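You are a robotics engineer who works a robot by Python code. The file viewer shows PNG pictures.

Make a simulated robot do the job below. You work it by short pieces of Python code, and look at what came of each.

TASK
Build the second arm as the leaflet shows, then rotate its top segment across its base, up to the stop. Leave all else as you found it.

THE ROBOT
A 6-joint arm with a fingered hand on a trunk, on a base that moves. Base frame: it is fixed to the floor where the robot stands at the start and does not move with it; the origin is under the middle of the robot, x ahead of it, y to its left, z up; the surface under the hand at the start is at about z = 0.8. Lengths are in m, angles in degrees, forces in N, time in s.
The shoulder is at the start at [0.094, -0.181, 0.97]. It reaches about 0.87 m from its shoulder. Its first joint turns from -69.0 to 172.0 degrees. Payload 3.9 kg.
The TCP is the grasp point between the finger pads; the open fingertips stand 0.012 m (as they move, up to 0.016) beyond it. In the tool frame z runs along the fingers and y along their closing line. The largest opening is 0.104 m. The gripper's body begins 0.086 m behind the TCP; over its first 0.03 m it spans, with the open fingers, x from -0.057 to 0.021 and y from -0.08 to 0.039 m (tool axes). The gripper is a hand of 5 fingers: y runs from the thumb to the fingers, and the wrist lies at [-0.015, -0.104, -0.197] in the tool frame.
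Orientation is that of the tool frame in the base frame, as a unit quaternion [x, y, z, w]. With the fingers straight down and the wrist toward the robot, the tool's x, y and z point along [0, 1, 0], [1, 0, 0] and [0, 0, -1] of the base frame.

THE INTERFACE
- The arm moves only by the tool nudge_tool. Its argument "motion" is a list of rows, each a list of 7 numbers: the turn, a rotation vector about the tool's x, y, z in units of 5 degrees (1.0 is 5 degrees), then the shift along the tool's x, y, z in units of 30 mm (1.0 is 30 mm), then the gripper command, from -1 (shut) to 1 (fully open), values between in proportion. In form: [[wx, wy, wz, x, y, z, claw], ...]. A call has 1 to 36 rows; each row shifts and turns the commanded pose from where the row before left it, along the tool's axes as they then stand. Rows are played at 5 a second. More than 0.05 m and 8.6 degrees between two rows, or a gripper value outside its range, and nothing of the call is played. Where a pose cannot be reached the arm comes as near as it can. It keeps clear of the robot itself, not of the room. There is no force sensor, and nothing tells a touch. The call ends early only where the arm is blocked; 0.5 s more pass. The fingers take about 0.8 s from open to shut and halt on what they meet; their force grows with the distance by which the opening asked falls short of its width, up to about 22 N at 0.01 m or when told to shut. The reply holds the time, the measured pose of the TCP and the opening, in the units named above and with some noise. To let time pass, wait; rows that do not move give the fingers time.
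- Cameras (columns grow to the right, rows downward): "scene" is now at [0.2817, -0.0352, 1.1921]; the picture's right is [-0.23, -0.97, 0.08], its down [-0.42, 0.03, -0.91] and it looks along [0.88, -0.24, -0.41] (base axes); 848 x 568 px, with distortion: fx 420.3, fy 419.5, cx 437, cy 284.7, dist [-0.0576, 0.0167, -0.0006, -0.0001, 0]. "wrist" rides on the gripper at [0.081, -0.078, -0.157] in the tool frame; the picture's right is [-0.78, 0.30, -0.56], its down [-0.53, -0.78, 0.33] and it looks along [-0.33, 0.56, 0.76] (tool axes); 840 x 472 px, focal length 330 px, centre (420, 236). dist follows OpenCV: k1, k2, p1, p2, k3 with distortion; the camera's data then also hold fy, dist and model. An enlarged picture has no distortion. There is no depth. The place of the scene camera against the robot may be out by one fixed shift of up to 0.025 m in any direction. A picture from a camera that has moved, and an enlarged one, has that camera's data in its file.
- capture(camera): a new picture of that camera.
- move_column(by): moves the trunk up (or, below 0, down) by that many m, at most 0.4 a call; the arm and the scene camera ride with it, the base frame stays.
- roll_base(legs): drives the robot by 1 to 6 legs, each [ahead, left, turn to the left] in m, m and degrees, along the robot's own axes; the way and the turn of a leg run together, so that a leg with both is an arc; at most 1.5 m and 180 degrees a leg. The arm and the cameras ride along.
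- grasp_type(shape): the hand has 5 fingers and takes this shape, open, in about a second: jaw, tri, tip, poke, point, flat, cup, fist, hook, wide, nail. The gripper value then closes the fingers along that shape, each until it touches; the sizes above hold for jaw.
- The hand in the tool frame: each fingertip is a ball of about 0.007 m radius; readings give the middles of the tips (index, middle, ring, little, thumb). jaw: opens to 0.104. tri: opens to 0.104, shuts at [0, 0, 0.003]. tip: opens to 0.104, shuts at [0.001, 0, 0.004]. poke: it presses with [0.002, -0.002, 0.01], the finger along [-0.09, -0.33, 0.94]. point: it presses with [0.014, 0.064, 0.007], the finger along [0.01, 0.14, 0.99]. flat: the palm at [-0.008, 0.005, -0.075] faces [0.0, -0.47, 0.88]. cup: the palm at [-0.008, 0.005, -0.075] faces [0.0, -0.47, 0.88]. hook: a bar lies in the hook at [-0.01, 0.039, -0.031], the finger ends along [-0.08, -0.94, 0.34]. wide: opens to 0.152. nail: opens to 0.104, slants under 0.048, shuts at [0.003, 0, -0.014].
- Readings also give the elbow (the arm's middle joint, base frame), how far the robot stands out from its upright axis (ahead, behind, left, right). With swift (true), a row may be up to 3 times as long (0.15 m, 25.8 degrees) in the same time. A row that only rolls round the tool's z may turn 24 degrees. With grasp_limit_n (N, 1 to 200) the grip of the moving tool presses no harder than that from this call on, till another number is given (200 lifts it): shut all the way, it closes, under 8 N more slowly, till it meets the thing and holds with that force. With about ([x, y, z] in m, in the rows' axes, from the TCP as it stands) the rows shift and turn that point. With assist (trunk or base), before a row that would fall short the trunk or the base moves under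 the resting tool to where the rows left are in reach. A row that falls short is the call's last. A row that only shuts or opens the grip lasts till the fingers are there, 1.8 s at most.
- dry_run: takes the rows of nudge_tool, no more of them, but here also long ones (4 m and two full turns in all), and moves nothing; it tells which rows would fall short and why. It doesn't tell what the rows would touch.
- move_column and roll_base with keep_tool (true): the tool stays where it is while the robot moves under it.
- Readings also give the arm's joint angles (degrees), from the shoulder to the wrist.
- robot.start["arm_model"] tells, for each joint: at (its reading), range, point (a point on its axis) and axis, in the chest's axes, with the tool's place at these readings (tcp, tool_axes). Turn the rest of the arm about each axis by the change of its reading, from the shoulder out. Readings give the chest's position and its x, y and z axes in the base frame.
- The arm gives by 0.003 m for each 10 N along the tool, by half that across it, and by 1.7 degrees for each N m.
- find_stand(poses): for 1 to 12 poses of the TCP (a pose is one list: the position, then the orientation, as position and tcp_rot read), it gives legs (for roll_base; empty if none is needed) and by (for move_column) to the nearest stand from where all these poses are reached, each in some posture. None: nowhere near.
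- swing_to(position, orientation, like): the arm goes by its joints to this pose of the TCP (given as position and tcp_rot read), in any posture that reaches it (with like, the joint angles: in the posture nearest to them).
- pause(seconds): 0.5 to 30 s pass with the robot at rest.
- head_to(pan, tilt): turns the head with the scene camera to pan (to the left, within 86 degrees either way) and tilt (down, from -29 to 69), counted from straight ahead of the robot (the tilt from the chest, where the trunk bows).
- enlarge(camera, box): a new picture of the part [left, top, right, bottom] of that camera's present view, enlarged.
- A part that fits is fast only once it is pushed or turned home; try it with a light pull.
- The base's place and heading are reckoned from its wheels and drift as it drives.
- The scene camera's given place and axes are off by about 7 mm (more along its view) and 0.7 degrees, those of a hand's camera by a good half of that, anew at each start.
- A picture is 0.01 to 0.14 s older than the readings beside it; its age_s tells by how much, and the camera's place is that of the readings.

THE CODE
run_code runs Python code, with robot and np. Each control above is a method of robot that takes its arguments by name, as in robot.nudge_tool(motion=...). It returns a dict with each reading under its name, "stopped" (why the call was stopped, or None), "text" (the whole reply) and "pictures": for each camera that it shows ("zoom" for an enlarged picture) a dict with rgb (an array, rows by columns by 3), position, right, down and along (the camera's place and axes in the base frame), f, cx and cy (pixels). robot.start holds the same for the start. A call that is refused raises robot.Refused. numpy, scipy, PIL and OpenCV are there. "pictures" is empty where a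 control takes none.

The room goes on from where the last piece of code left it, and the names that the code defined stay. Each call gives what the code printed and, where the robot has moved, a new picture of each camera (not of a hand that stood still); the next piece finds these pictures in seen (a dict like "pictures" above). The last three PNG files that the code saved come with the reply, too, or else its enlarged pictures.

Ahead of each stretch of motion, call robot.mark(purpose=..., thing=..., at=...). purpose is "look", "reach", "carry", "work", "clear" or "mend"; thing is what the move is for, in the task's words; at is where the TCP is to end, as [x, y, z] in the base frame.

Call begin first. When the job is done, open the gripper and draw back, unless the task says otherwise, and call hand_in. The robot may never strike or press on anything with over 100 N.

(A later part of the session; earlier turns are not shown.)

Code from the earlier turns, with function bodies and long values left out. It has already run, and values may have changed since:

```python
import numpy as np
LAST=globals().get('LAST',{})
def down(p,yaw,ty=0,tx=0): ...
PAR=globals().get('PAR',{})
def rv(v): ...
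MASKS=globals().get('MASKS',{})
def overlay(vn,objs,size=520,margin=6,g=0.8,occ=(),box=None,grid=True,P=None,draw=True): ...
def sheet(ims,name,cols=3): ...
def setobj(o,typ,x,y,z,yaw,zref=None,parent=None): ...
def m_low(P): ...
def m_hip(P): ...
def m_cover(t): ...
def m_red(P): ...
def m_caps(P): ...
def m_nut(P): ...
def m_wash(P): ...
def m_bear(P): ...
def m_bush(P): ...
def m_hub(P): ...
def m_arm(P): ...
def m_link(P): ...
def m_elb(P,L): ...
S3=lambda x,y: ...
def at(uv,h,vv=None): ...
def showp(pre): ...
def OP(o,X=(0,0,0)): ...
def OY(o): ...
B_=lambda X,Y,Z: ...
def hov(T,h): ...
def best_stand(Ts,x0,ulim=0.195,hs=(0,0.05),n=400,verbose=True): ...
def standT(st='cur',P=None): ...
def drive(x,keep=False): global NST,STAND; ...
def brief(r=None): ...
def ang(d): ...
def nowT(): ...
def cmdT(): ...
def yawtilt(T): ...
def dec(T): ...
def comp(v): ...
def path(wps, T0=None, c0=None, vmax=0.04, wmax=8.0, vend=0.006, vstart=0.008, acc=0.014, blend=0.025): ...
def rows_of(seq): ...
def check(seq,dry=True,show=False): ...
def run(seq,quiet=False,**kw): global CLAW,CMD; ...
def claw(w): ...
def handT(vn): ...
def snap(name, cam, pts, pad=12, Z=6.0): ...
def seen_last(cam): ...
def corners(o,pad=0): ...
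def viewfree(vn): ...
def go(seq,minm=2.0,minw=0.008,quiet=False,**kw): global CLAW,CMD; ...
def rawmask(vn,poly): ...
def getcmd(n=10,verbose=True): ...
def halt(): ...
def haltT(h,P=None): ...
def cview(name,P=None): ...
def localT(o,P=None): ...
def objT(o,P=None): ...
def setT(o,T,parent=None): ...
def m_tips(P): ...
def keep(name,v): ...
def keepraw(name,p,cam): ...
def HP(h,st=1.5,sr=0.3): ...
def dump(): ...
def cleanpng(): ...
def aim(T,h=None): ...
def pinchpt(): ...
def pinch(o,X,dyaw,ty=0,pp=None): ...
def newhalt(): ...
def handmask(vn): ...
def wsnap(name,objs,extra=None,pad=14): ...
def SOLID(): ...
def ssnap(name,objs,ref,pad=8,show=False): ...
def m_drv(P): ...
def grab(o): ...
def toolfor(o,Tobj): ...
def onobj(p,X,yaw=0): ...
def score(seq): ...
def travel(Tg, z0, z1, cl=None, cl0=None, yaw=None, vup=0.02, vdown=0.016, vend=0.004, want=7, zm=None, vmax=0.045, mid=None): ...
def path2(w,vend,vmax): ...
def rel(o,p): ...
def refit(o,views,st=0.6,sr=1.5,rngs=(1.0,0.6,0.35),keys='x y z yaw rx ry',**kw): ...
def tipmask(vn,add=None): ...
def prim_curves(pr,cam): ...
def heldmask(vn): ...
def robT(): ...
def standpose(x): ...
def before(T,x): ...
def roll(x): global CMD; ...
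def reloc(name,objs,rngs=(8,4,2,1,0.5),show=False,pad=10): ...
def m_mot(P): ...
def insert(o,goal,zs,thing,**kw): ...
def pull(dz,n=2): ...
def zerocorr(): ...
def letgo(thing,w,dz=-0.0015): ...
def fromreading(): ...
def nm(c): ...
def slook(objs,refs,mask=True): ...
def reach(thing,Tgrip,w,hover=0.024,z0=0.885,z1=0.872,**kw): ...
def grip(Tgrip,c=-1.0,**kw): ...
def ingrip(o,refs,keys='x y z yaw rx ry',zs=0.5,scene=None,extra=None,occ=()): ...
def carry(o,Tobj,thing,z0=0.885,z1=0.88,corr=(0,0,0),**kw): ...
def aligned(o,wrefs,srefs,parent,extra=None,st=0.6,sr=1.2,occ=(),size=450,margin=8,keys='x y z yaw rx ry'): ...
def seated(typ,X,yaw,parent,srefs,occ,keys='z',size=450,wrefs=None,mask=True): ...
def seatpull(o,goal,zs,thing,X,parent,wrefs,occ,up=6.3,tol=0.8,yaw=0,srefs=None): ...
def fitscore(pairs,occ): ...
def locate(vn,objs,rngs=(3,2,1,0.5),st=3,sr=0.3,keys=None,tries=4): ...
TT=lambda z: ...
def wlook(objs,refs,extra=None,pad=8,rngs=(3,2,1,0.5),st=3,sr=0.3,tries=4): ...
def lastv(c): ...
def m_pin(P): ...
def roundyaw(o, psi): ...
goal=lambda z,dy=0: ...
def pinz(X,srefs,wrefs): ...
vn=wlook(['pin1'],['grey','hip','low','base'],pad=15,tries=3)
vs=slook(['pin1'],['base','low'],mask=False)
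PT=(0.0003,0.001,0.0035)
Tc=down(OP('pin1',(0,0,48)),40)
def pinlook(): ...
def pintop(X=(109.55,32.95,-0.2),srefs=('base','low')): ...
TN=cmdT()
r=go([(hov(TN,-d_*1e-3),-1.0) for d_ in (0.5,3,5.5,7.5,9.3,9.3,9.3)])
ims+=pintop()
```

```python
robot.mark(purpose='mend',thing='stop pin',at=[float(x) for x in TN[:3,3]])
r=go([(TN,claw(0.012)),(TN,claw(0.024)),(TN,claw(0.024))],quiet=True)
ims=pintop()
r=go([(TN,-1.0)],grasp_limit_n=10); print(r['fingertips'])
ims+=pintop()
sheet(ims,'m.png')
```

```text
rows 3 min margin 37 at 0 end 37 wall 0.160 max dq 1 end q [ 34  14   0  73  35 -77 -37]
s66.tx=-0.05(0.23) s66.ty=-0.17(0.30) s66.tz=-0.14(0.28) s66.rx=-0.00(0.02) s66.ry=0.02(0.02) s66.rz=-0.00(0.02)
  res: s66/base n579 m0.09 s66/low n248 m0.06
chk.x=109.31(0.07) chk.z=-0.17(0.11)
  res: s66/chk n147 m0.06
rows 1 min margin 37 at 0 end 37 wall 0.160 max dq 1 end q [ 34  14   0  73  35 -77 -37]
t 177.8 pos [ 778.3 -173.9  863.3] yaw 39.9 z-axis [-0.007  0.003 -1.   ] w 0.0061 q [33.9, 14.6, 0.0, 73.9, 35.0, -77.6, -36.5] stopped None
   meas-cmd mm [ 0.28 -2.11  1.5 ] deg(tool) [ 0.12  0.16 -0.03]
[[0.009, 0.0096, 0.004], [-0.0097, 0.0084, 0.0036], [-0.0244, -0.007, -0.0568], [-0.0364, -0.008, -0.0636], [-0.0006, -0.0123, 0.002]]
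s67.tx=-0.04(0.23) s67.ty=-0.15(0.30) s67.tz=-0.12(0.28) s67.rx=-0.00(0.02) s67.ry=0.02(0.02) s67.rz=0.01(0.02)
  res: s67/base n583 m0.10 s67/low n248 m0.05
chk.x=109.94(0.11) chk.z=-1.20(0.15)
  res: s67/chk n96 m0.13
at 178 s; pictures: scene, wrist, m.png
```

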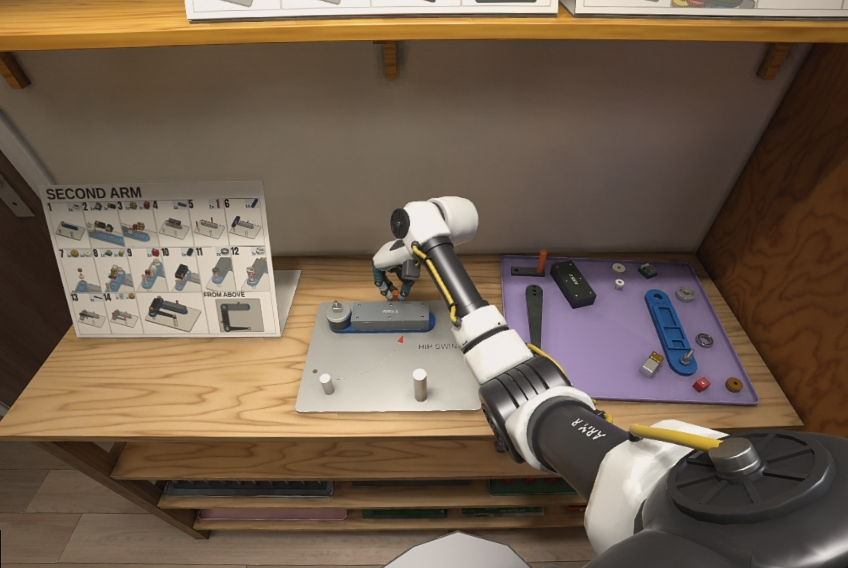

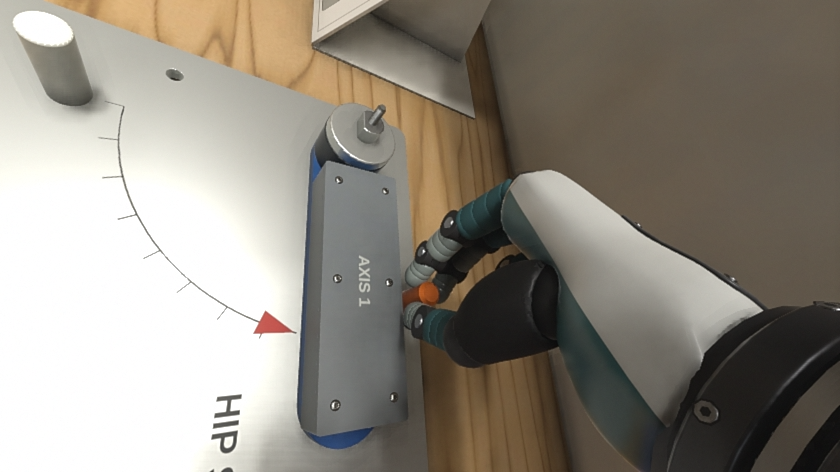

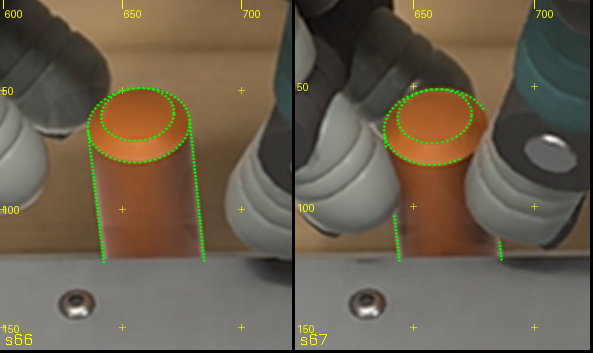

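```python
robot.mark(purpose='work',thing='stop pin',at=[float(x) for x in TN[:3,3]])
seq=[]; n=16
for i in range(1,n+1):
    f=i/n; T=down(OP('pin1',(0,0,48)),40-130*f); T[:3,3]-=T[:3,:3]@np.array((0.0003,0.0005,0.0035))
    T[:3,3]-=(np.array([1.0,-3.1,-0.5])*(1-f)+np.array([0.2,-2.5,-0.8])*f)*1e-3; T[2,3]-=0.0018*min(1,i/2); seq.append((T,-1.0))
r=go(seq); print(r['fingertips'])
ims=pinlook()
pull(3.6); ims+=pinlook()
sheet(ims,'m.png',cols=4)
```

```text
rows 16 min margin 18 at 14 end 18 wall 0.174 max dq 9 end q [ 51  -5   0  33 -40 -91 103]
t 181.5 pos [ 779.9 -173.1  861.9] yaw -90.1 z-axis [ 0.002 -0.002 -1.   ] w 0.0057 q [50.4, -5.4, 0.0, 34.8, -39.9, -91.9, 102.4] stopped None
   meas-cmd mm [ 0.61 -1.7   1.75] deg(tool) [-0.11  0.11  0.1 ]
[[0.0075, 0.0088, 0.0037], [-0.0096, 0.0078, 0.0046], [-0.0249, -0.0057, -0.065], [-0.0371, -0.0047, -0.07], [-0.0008, -0.0103, 0.0038]]
H44.tx=0.45(0.18) H44.ty=-3.09(0.08) H44.tz=0.37(0.33) H44.rx=-0.07(0.16) H44.ry=0.09(0.16) H44.rz=-0.07(0.07)
  res: w68/grey n199 m0.05 w68/hip n38 m0.20 w68/low n84 m0.10 w68/base n38 m0.13
s69.tx=0.31(0.30) s69.ty=-0.14(0.35) s69.tz=-0.40(0.30) s69.rx=-0.01(0.03) s69.ry=0.02(0.02) s69.rz=-0.03(0.02)
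  res: s69/base n371 m0.12 s69/low n82 m0.13 s69/grey n380 m0.15
chk.x=109.23(0.18) chk.y=33.22(0.11) chk.z=-0.27(0.24) chk.rx=-0.66(0.14) chk.ry=0.65(0.20)
  res: w68/chk n190 m0.04 s69/chk n38 m0.21
rows 3 min margin 18 at 2 end 18 wall 0.187 max dq 3 end q [ 52  -5   0  32 -39 -91 103]
pull 3.6 mm: hand moved [ 0.5 -0.1  1.4] w 0.0051
H45.tx=-0.01(0.19) H45.ty=-3.72(0.09) H45.tz=-2.16(0.35) H45.rx=-0.06(0.16) H45.ry=0.24(0.16) H45.rz=0.00(0.08)
  res: w70/grey n205 m0.05 w70/hip n35 m0.18 w70/low n83 m0.11 w70/base n39 m0.22
s71.tx=0.21(0.30) s71.ty=-0.10(0.35) s71.tz=-0.31(0.30) s71.rx=-0.01(0.03) s71.ry=0.03(0.02) s71.rz=-0.01(0.02)
  res: s71/base n380 m0.11 s71/low n77 m0.16 s71/grey n377 m0.16
chk.x=109.32(0.16) chk.y=33.24(0.10) chk.z=-0.15(0.17) chk.rx=-0.79(0.14) chk.ry=1.19(0.19)
  res: w70/chk n197 m0.04 s71/chk n59 m0.21
at 182 s; pictures: scene, wrist, m.png
```

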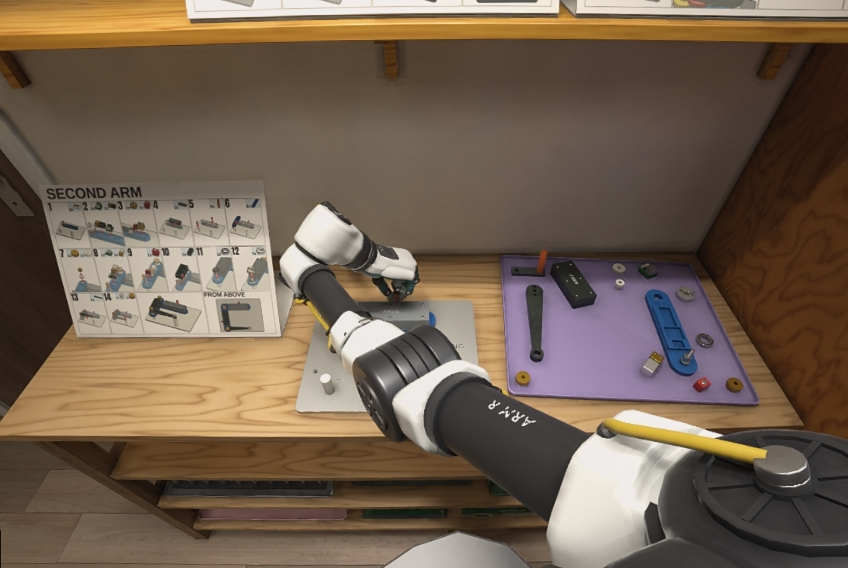

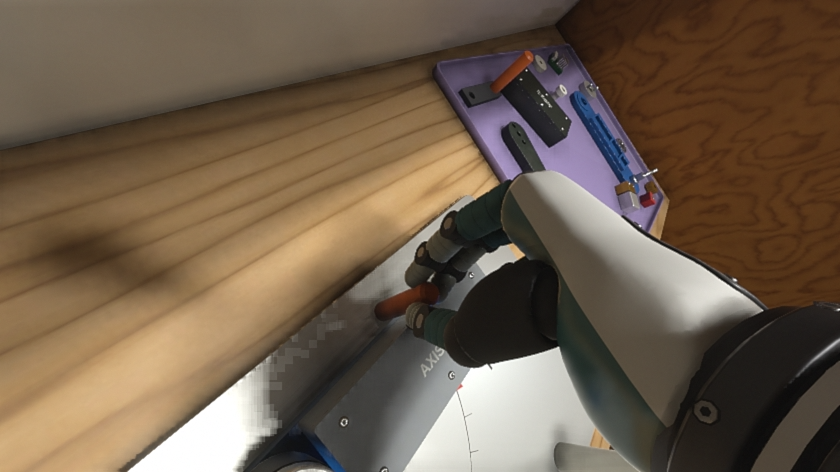

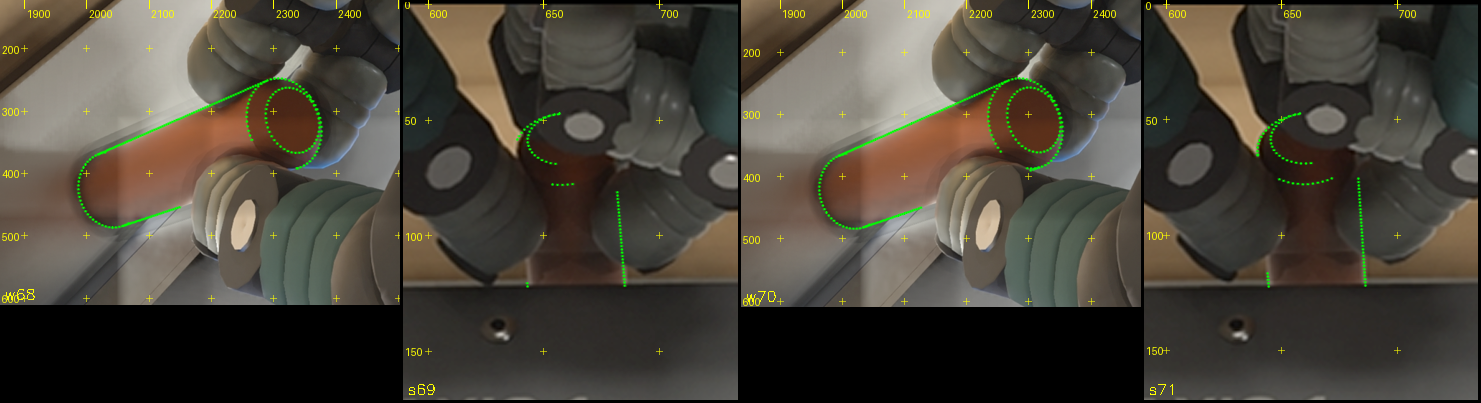

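```python
pull(2.5,n=1); ims=pinlook(); print(LAST['fingertips'])
sheet(ims,'m.png',cols=4)
```

```text
rows 2 min margin 18 at 0 end 18 wall 0.187 max dq 2 end q [ 51  -5   0  33 -39 -92 102]
pull 2.5 mm: hand moved [-0.3  1.1  3. ] w 0.0058
H46.tx=0.24(0.19) H46.ty=-2.40(0.09) H46.tz=-1.80(0.34) H46.rx=-0.02(0.16) H46.ry=0.24(0.16) H46.rz=0.07(0.07)
  res: w72/grey n212 m0.06 w72/hip n39 m0.21 w72/low n87 m0.10 w72/base n39 m0.16
s73.tx=0.25(0.30) s73.ty=-0.13(0.35) s73.tz=-0.35(0.30) s73.rx=-0.01(0.03) s73.ry=0.02(0.02) s73.rz=-0.02(0.02)
  res: s73/base n372 m0.10 s73/low n72 m0.15 s73/grey n384 m0.15
chk.x=109.24(0.16) chk.y=32.78(0.10) chk.z=2.26(0.24) chk.rx=-0.55(0.14) chk.ry=0.30(0.19)
  res: w72/chk n196 m0.03 s73/chk n66 m0.39
[[0.009, 0.0096, 0.0035], [-0.0092, 0.0083, 0.0042], [-0.0244, -0.0052, -0.0657], [-0.0371, -0.0047, -0.07], [-0.0005, -0.0123, 0.0034]]
at 183 s; pictures: scene, wrist, m.png
```

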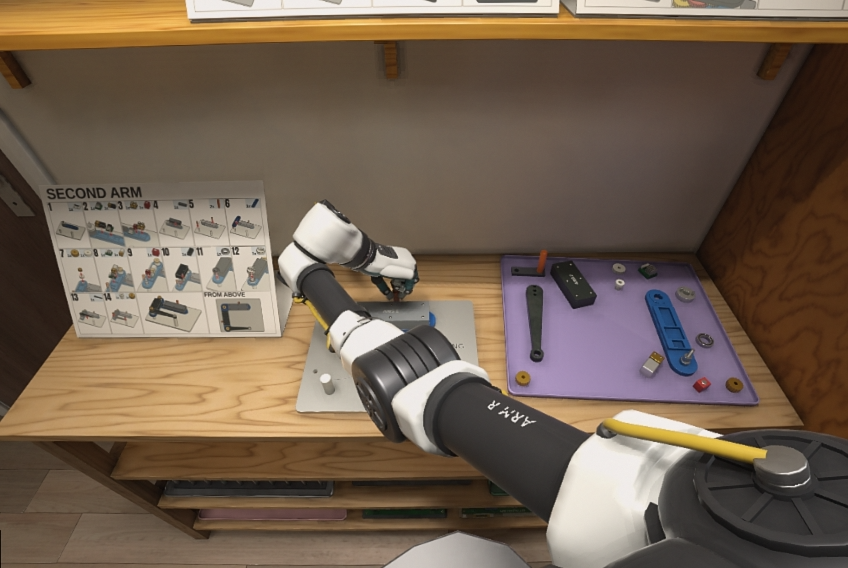

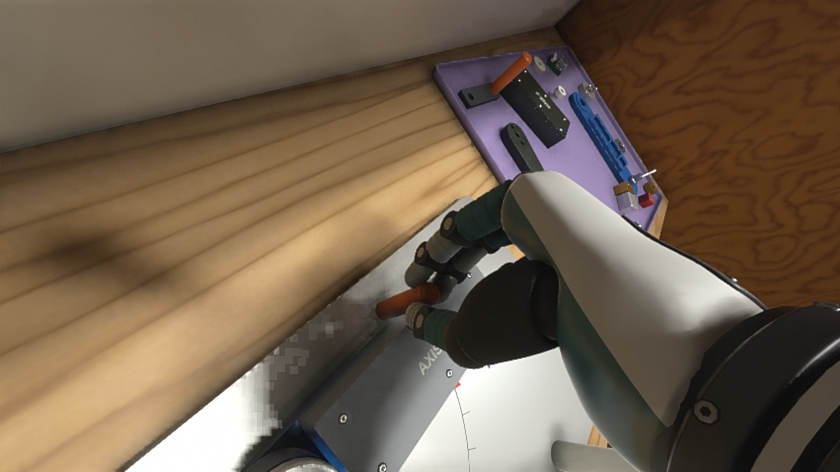

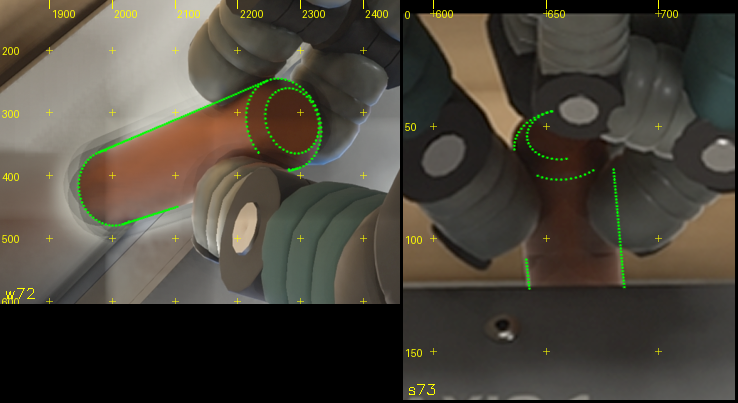

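```python
cview(lastv('w')); setT('pin1',objT('chk'),'HAND'); showp('pin1.')
yw=roundyaw('pin1',55)
goal=lambda z:onobj('base',(PAR['hole2.x'],PAR['hole2.y'],z),yw)
Tg=toolfor('pin1',goal(14)); Tg[:3,3]-=[0.0005,-0.003,-0.0005]
robot.mark(purpose='carry',thing='stop pin',at=[float(x) for x in Tg[:3,3]])
r=go(travel(Tg,0.918,0.915,yaw=55,vup=0.014)); print(r['fingertips'])
vn=wlook(['pin1','hole2'],['base','hole2'],pad=15,extra=[B_(0,-150,40),B_(0,-150,0)]); heldmask(vn)
vs=slook(['pin1'],['base','grey'])
sheet([overlay(vn,['pin1','hole2'],size=500,margin=10),overlay(vs,['pin1','hole2'],size=800,margin=10,draw=False)],'m.png')
```

```text
pin1.x=0.2 pin1.y=0.5 pin1.z=-52.3 pin1.yaw=-24.8 pin1.rx=-0.1 pin1.ry=0.5
rows 26 min margin 10 at 13 end 14 wall 0.187 max dq 8 end q [ 28  -9   0  88  18 -88 -43]
Traceback (most recent call last):
  File "code102", line 7, in <module>
    r=go(travel(Tg,0.918,0.915,yaw=55,vup=0.014)); print(r['fingertips'])
AssertionError: would fall short: row 12, 13, 14, 15, 16, 17 (row 12: the arm would meet the robot's body; short by 0.004 m and 3.0 degrees; another posture of the arm reaches the last pose; with assist the robot looks for a place from which the rows are in reach)
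fingertips at the last pose, as now bent (base frame): [[0.706, 0.027, 0.873], [0.72, 0.016, 0.873], [0.725, -0.005, 0.943], [0.735, -0.012, 0.946], [0.702, 0.004, 0.874]]
at 183 s; pictures: scene, wrist
```

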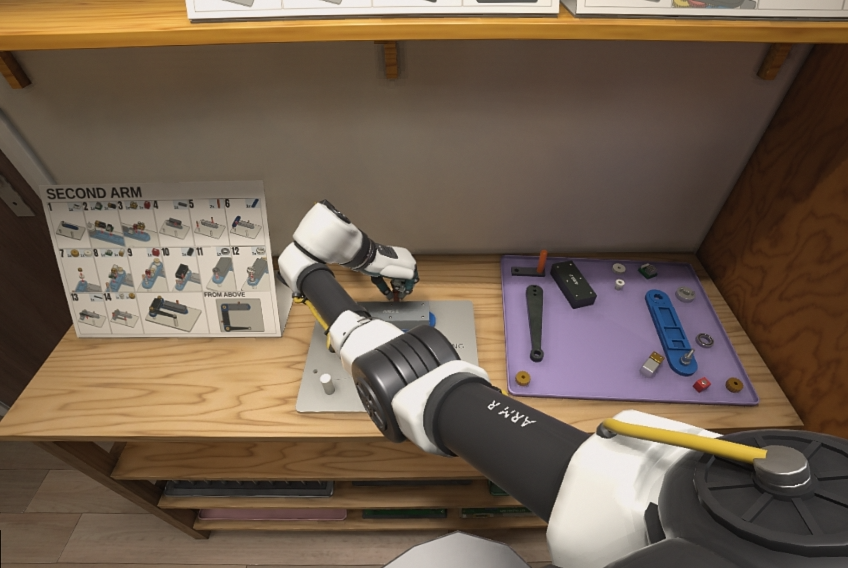

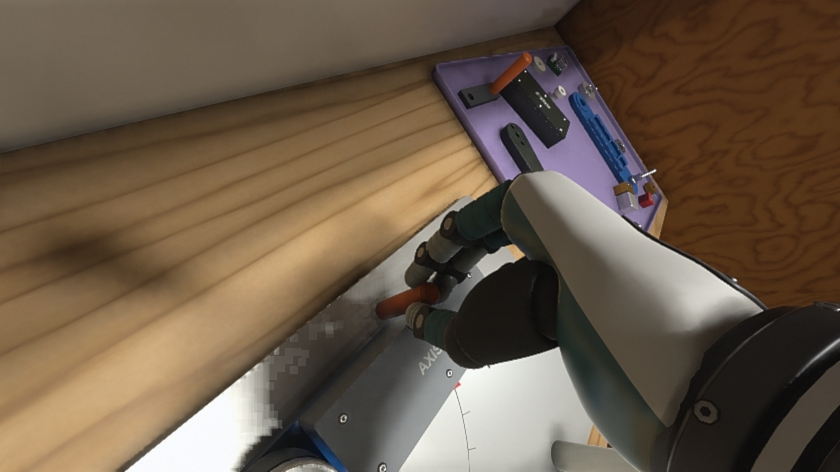

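```python
import glob
import re,ast
SRC={}
files=sorted(glob.glob('lib*.py'),key=lambda s:int(re.findall(r'\d+',s)[0]))
for fn in files:
    t=open(fn).read()
    try: tr=ast.parse(t)
    except Exception as e: print(fn,e); continue
    for n in tr.body:
        if isinstance(n,ast.FunctionDef): SRC[n.name]=(fn,ast.get_source_segment(t,n))
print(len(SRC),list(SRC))
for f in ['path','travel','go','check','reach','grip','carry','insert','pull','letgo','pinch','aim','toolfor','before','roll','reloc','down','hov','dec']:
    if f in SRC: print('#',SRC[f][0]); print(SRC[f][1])
```

```text
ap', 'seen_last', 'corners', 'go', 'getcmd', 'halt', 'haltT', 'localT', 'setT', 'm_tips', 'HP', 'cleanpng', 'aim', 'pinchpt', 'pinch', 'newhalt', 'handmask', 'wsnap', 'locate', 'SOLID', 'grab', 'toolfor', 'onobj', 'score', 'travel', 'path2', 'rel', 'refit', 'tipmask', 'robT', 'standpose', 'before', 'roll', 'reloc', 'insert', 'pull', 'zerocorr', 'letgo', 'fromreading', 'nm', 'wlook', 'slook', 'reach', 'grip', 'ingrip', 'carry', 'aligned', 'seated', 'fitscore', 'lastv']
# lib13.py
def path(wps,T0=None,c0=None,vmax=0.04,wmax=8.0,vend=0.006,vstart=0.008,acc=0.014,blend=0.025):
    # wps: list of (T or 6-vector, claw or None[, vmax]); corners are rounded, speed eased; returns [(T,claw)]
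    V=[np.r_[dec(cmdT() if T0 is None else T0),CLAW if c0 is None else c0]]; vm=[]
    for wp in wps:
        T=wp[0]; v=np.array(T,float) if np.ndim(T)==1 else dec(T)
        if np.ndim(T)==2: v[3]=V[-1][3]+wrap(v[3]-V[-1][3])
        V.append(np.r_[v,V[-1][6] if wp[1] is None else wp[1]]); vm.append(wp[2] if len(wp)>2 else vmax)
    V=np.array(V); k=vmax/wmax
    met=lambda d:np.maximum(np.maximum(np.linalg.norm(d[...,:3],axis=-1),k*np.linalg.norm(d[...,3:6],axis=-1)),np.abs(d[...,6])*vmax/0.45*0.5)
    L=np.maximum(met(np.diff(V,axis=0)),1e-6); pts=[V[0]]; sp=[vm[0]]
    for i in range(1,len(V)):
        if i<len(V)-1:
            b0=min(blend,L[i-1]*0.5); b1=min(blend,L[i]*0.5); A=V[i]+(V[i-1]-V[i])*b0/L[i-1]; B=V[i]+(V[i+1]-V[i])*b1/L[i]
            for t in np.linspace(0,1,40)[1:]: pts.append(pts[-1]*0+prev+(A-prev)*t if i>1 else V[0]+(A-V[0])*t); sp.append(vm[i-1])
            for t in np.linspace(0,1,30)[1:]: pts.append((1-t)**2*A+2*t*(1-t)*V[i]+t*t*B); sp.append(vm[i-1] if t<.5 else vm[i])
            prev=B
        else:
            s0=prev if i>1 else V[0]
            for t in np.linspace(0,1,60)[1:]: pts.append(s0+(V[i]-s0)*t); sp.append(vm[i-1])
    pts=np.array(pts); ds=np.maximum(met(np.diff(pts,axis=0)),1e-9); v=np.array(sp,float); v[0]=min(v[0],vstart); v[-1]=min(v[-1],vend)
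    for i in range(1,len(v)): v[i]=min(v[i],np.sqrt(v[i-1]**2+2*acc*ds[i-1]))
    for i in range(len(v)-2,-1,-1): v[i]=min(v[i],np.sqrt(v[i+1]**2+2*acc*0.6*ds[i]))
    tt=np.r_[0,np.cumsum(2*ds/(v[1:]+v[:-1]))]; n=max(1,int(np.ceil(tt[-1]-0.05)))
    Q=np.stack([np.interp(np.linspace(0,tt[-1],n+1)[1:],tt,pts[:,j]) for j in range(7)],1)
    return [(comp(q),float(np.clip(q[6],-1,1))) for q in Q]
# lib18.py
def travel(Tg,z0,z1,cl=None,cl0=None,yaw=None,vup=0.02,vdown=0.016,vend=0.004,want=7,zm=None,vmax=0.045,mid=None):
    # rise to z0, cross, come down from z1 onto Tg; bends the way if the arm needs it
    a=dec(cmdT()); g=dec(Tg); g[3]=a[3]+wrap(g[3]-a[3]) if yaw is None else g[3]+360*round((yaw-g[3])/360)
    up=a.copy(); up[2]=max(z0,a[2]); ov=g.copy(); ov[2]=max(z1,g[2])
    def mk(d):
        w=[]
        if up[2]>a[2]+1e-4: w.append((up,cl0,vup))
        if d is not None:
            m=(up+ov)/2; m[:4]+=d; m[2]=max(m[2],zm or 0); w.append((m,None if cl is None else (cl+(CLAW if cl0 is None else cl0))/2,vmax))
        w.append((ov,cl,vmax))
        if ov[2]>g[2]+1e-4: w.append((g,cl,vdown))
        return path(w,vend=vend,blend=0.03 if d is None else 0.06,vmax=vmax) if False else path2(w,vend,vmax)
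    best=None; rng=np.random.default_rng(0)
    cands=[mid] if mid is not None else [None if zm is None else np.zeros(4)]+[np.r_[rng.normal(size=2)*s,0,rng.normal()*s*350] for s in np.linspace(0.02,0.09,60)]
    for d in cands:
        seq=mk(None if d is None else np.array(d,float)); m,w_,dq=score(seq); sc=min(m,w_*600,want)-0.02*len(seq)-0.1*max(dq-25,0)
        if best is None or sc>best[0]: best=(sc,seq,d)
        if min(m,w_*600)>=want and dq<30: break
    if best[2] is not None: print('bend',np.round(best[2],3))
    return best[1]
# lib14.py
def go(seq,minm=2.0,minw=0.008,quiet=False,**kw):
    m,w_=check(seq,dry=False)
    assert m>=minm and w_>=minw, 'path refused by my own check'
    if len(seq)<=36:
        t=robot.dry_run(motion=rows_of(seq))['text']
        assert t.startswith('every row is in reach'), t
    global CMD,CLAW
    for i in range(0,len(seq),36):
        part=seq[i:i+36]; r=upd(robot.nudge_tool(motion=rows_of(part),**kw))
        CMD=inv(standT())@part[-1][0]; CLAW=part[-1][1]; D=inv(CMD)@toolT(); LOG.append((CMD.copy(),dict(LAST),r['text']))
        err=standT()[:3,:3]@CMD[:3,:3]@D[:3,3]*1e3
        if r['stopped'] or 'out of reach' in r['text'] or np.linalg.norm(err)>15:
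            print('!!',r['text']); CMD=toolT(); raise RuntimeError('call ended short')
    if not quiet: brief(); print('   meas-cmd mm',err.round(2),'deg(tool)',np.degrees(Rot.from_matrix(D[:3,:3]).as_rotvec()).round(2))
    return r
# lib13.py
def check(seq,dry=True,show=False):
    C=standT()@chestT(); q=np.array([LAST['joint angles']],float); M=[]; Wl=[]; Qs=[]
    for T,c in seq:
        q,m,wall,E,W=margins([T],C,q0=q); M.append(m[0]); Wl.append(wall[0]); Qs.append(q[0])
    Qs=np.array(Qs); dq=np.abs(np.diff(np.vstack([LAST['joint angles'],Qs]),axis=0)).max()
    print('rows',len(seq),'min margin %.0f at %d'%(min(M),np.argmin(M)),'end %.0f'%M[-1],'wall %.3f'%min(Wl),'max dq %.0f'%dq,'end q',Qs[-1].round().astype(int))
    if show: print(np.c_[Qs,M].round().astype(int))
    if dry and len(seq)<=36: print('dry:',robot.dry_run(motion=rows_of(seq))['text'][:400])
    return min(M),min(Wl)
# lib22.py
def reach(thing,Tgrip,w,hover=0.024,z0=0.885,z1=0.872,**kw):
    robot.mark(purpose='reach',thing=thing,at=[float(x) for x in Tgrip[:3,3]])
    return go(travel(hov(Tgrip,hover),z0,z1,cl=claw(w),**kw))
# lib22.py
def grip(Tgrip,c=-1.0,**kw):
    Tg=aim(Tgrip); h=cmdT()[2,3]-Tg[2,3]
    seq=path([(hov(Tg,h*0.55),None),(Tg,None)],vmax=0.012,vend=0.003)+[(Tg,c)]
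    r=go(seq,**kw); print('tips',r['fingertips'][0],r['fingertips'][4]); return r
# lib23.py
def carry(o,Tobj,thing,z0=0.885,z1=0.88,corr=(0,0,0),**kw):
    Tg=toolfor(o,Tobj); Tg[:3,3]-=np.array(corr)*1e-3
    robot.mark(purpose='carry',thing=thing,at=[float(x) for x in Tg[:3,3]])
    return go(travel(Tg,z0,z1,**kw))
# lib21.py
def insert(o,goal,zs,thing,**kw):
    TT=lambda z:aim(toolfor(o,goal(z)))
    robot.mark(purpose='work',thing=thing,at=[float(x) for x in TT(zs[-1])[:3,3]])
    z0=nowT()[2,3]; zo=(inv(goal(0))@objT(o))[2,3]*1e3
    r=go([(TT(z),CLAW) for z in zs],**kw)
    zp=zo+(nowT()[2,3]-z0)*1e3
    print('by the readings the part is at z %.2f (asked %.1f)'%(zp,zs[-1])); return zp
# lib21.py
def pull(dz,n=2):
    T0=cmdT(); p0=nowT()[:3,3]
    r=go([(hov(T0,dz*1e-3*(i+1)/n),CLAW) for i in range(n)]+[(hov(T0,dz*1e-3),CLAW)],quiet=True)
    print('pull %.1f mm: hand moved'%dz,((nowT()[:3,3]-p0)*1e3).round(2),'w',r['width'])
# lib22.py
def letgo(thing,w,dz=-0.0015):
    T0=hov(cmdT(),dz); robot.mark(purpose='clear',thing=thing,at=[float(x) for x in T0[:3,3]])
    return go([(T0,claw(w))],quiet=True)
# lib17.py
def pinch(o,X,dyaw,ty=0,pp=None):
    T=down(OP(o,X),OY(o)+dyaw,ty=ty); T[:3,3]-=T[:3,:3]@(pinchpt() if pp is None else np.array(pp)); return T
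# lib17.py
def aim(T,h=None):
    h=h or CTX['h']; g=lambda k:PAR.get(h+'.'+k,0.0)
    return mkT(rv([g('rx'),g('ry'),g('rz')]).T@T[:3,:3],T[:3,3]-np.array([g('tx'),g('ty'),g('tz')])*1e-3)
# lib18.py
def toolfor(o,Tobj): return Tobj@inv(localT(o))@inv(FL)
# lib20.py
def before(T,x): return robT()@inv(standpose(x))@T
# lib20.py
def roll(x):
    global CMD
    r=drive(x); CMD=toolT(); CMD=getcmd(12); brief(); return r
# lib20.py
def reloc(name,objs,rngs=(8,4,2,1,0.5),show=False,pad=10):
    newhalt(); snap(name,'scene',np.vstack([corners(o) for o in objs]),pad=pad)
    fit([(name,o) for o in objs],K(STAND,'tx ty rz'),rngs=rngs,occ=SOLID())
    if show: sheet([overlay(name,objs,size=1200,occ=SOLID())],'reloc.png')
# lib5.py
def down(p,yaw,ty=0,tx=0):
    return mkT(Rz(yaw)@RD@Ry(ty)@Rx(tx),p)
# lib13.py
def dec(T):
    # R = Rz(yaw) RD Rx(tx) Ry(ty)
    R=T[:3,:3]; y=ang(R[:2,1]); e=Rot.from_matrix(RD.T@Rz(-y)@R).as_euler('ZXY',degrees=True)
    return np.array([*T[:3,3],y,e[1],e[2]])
at 183 s; pictures: none, as the robot has not moved
```

```python
from PIL import Image
a=robot.capture(camera='scene')['pictures']['scene']['rgb']; b=robot.capture(camera='wrist')['pictures']['wrist']['rgb']
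cleanpng()
Image.fromarray(a).resize((1272,852),Image.LANCZOS).save('a.png'); Image.fromarray(b).resize((1260,708),Image.LANCZOS).save('b.png')
print(dec(cmdT()).round(4)); print(LAST['joint angles']); print(yw, goal(0).round(4)); showp('pin1.'); showp('pin2.'); showp('hole1.'); showp('hole2.')
print(glob.glob('*.png'), glob.glob('../*'), glob.glob('*.npz'), glob.glob('*.pkl'))
```

```text
[  0.7793  -0.1715   0.8662 -90.       0.       0.    ]
[50.3, -5.5, 0.0, 35.8, -39.9, -92.8, 101.6]
144.9366726514545 [[ 0.8646 -0.5024  0.      0.7098]
 [ 0.5024  0.8646  0.      0.015 ]
 [ 0.      0.      1.      0.8098]
 [ 0.      0.      0.      1.    ]]
pin1.x=0.2 pin1.y=0.5 pin1.z=-52.3 pin1.yaw=-24.8 pin1.rx=-0.1 pin1.ry=0.5
pin2.x=748.9 pin2.y=-502.9 pin2.z=7.7 pin2.yaw=0.0
hole1.x=109.5 hole1.y=32.9 hole1.z=0.0 hole1.yaw=0.0
hole2.x=-33.1 hole2.y=-110.0 hole2.z=0.0 hole2.yaw=0.0
['l1.png', 's0.png', 'm2.png', 'reloc.png', 'leaf.png', 'l2.png', 'a.png', 'l3.png', 'c.png', 'z.png', 'w0.png', 'o2.png', 'o.png', 'm.png', 'b.png'] ['../start0'] [] ['v_s4.pkl', 'v_w22.pkl', 'state.pkl', 'v_s25.pkl', 'v_s38.pkl', 'v_w3.pkl', 'v_w56.pkl', 'v_s2.pkl', 'v_w52.pkl', 'v_w10.pkl', 'v_w42.pkl', 'v_s11.pkl', 'v_w6.pkl', 'v_w70.pkl', 'v_w54.pkl', 'v_s55.pkl', 'v_s45.pkl', 'v_w12.pkl', 'v_w4.pkl', 'v_s65.pkl', 'v_w58.pkl', 'v_w21.pkl', 'v_s57.pkl', 'v_s67.pkl', 'v_s47.pkl', 'v_w39.pkl', 'v_s16.pkl', 'v_s6.pkl', 'v_s8.pkl', 'v_s13.pkl', 'v_w34.pkl', 'v_s62.pkl', 'v_w11.pkl', 'v_w37.pkl', 'v_w44.pkl', 'v_s5.pkl', 'v_w9.pkl', 'v_w43.pkl', 'v_s3.pkl', 'v_s15.pkl', 'v_s7.pkl', 'v_w72.pkl', 'v_w24.pkl', 'v_s63.pkl', 'v_w2.pkl', 'v_w1.pkl', 'v_s53.pkl', 'v_w5.pkl', 'v_s59.pkl', 'v_s51.pkl', 'v_s66.pkl', 'v_w41.pkl', 'v_s61.pkl', 'v_w60.pkl', 'v_w31.pkl', 'v_s36.pkl', 'v_s73.pkl', 'v_w29.pkl', 'v_s12.pkl',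 'v_w35.pkl', 'v_w8.pkl', 'v_w27.pkl', 'v_w30.pkl', 'v_s0.pkl', 'v_s9.pkl', 'v_leaf.pkl', 'v_s69.pkl', 'v_s23.pkl', 'v_w28.pkl', 'v_s10.pkl', 'v_w48.pkl', 'v_w46.pkl', 'v_w33.pkl', 'v_w50.pkl', 'v_w0.pkl', 'v_s64.pkl', 'v_s1.pkl', 'v_s71.pkl', 'v_w26.pkl', 'v_s14.pkl', 'v_w32.pkl', 'v_w68.pkl', 'v_s49.pkl', 'v_w7.pkl', 'v_w40.pkl']
at 183 s; pictures: a.png, b.png
```

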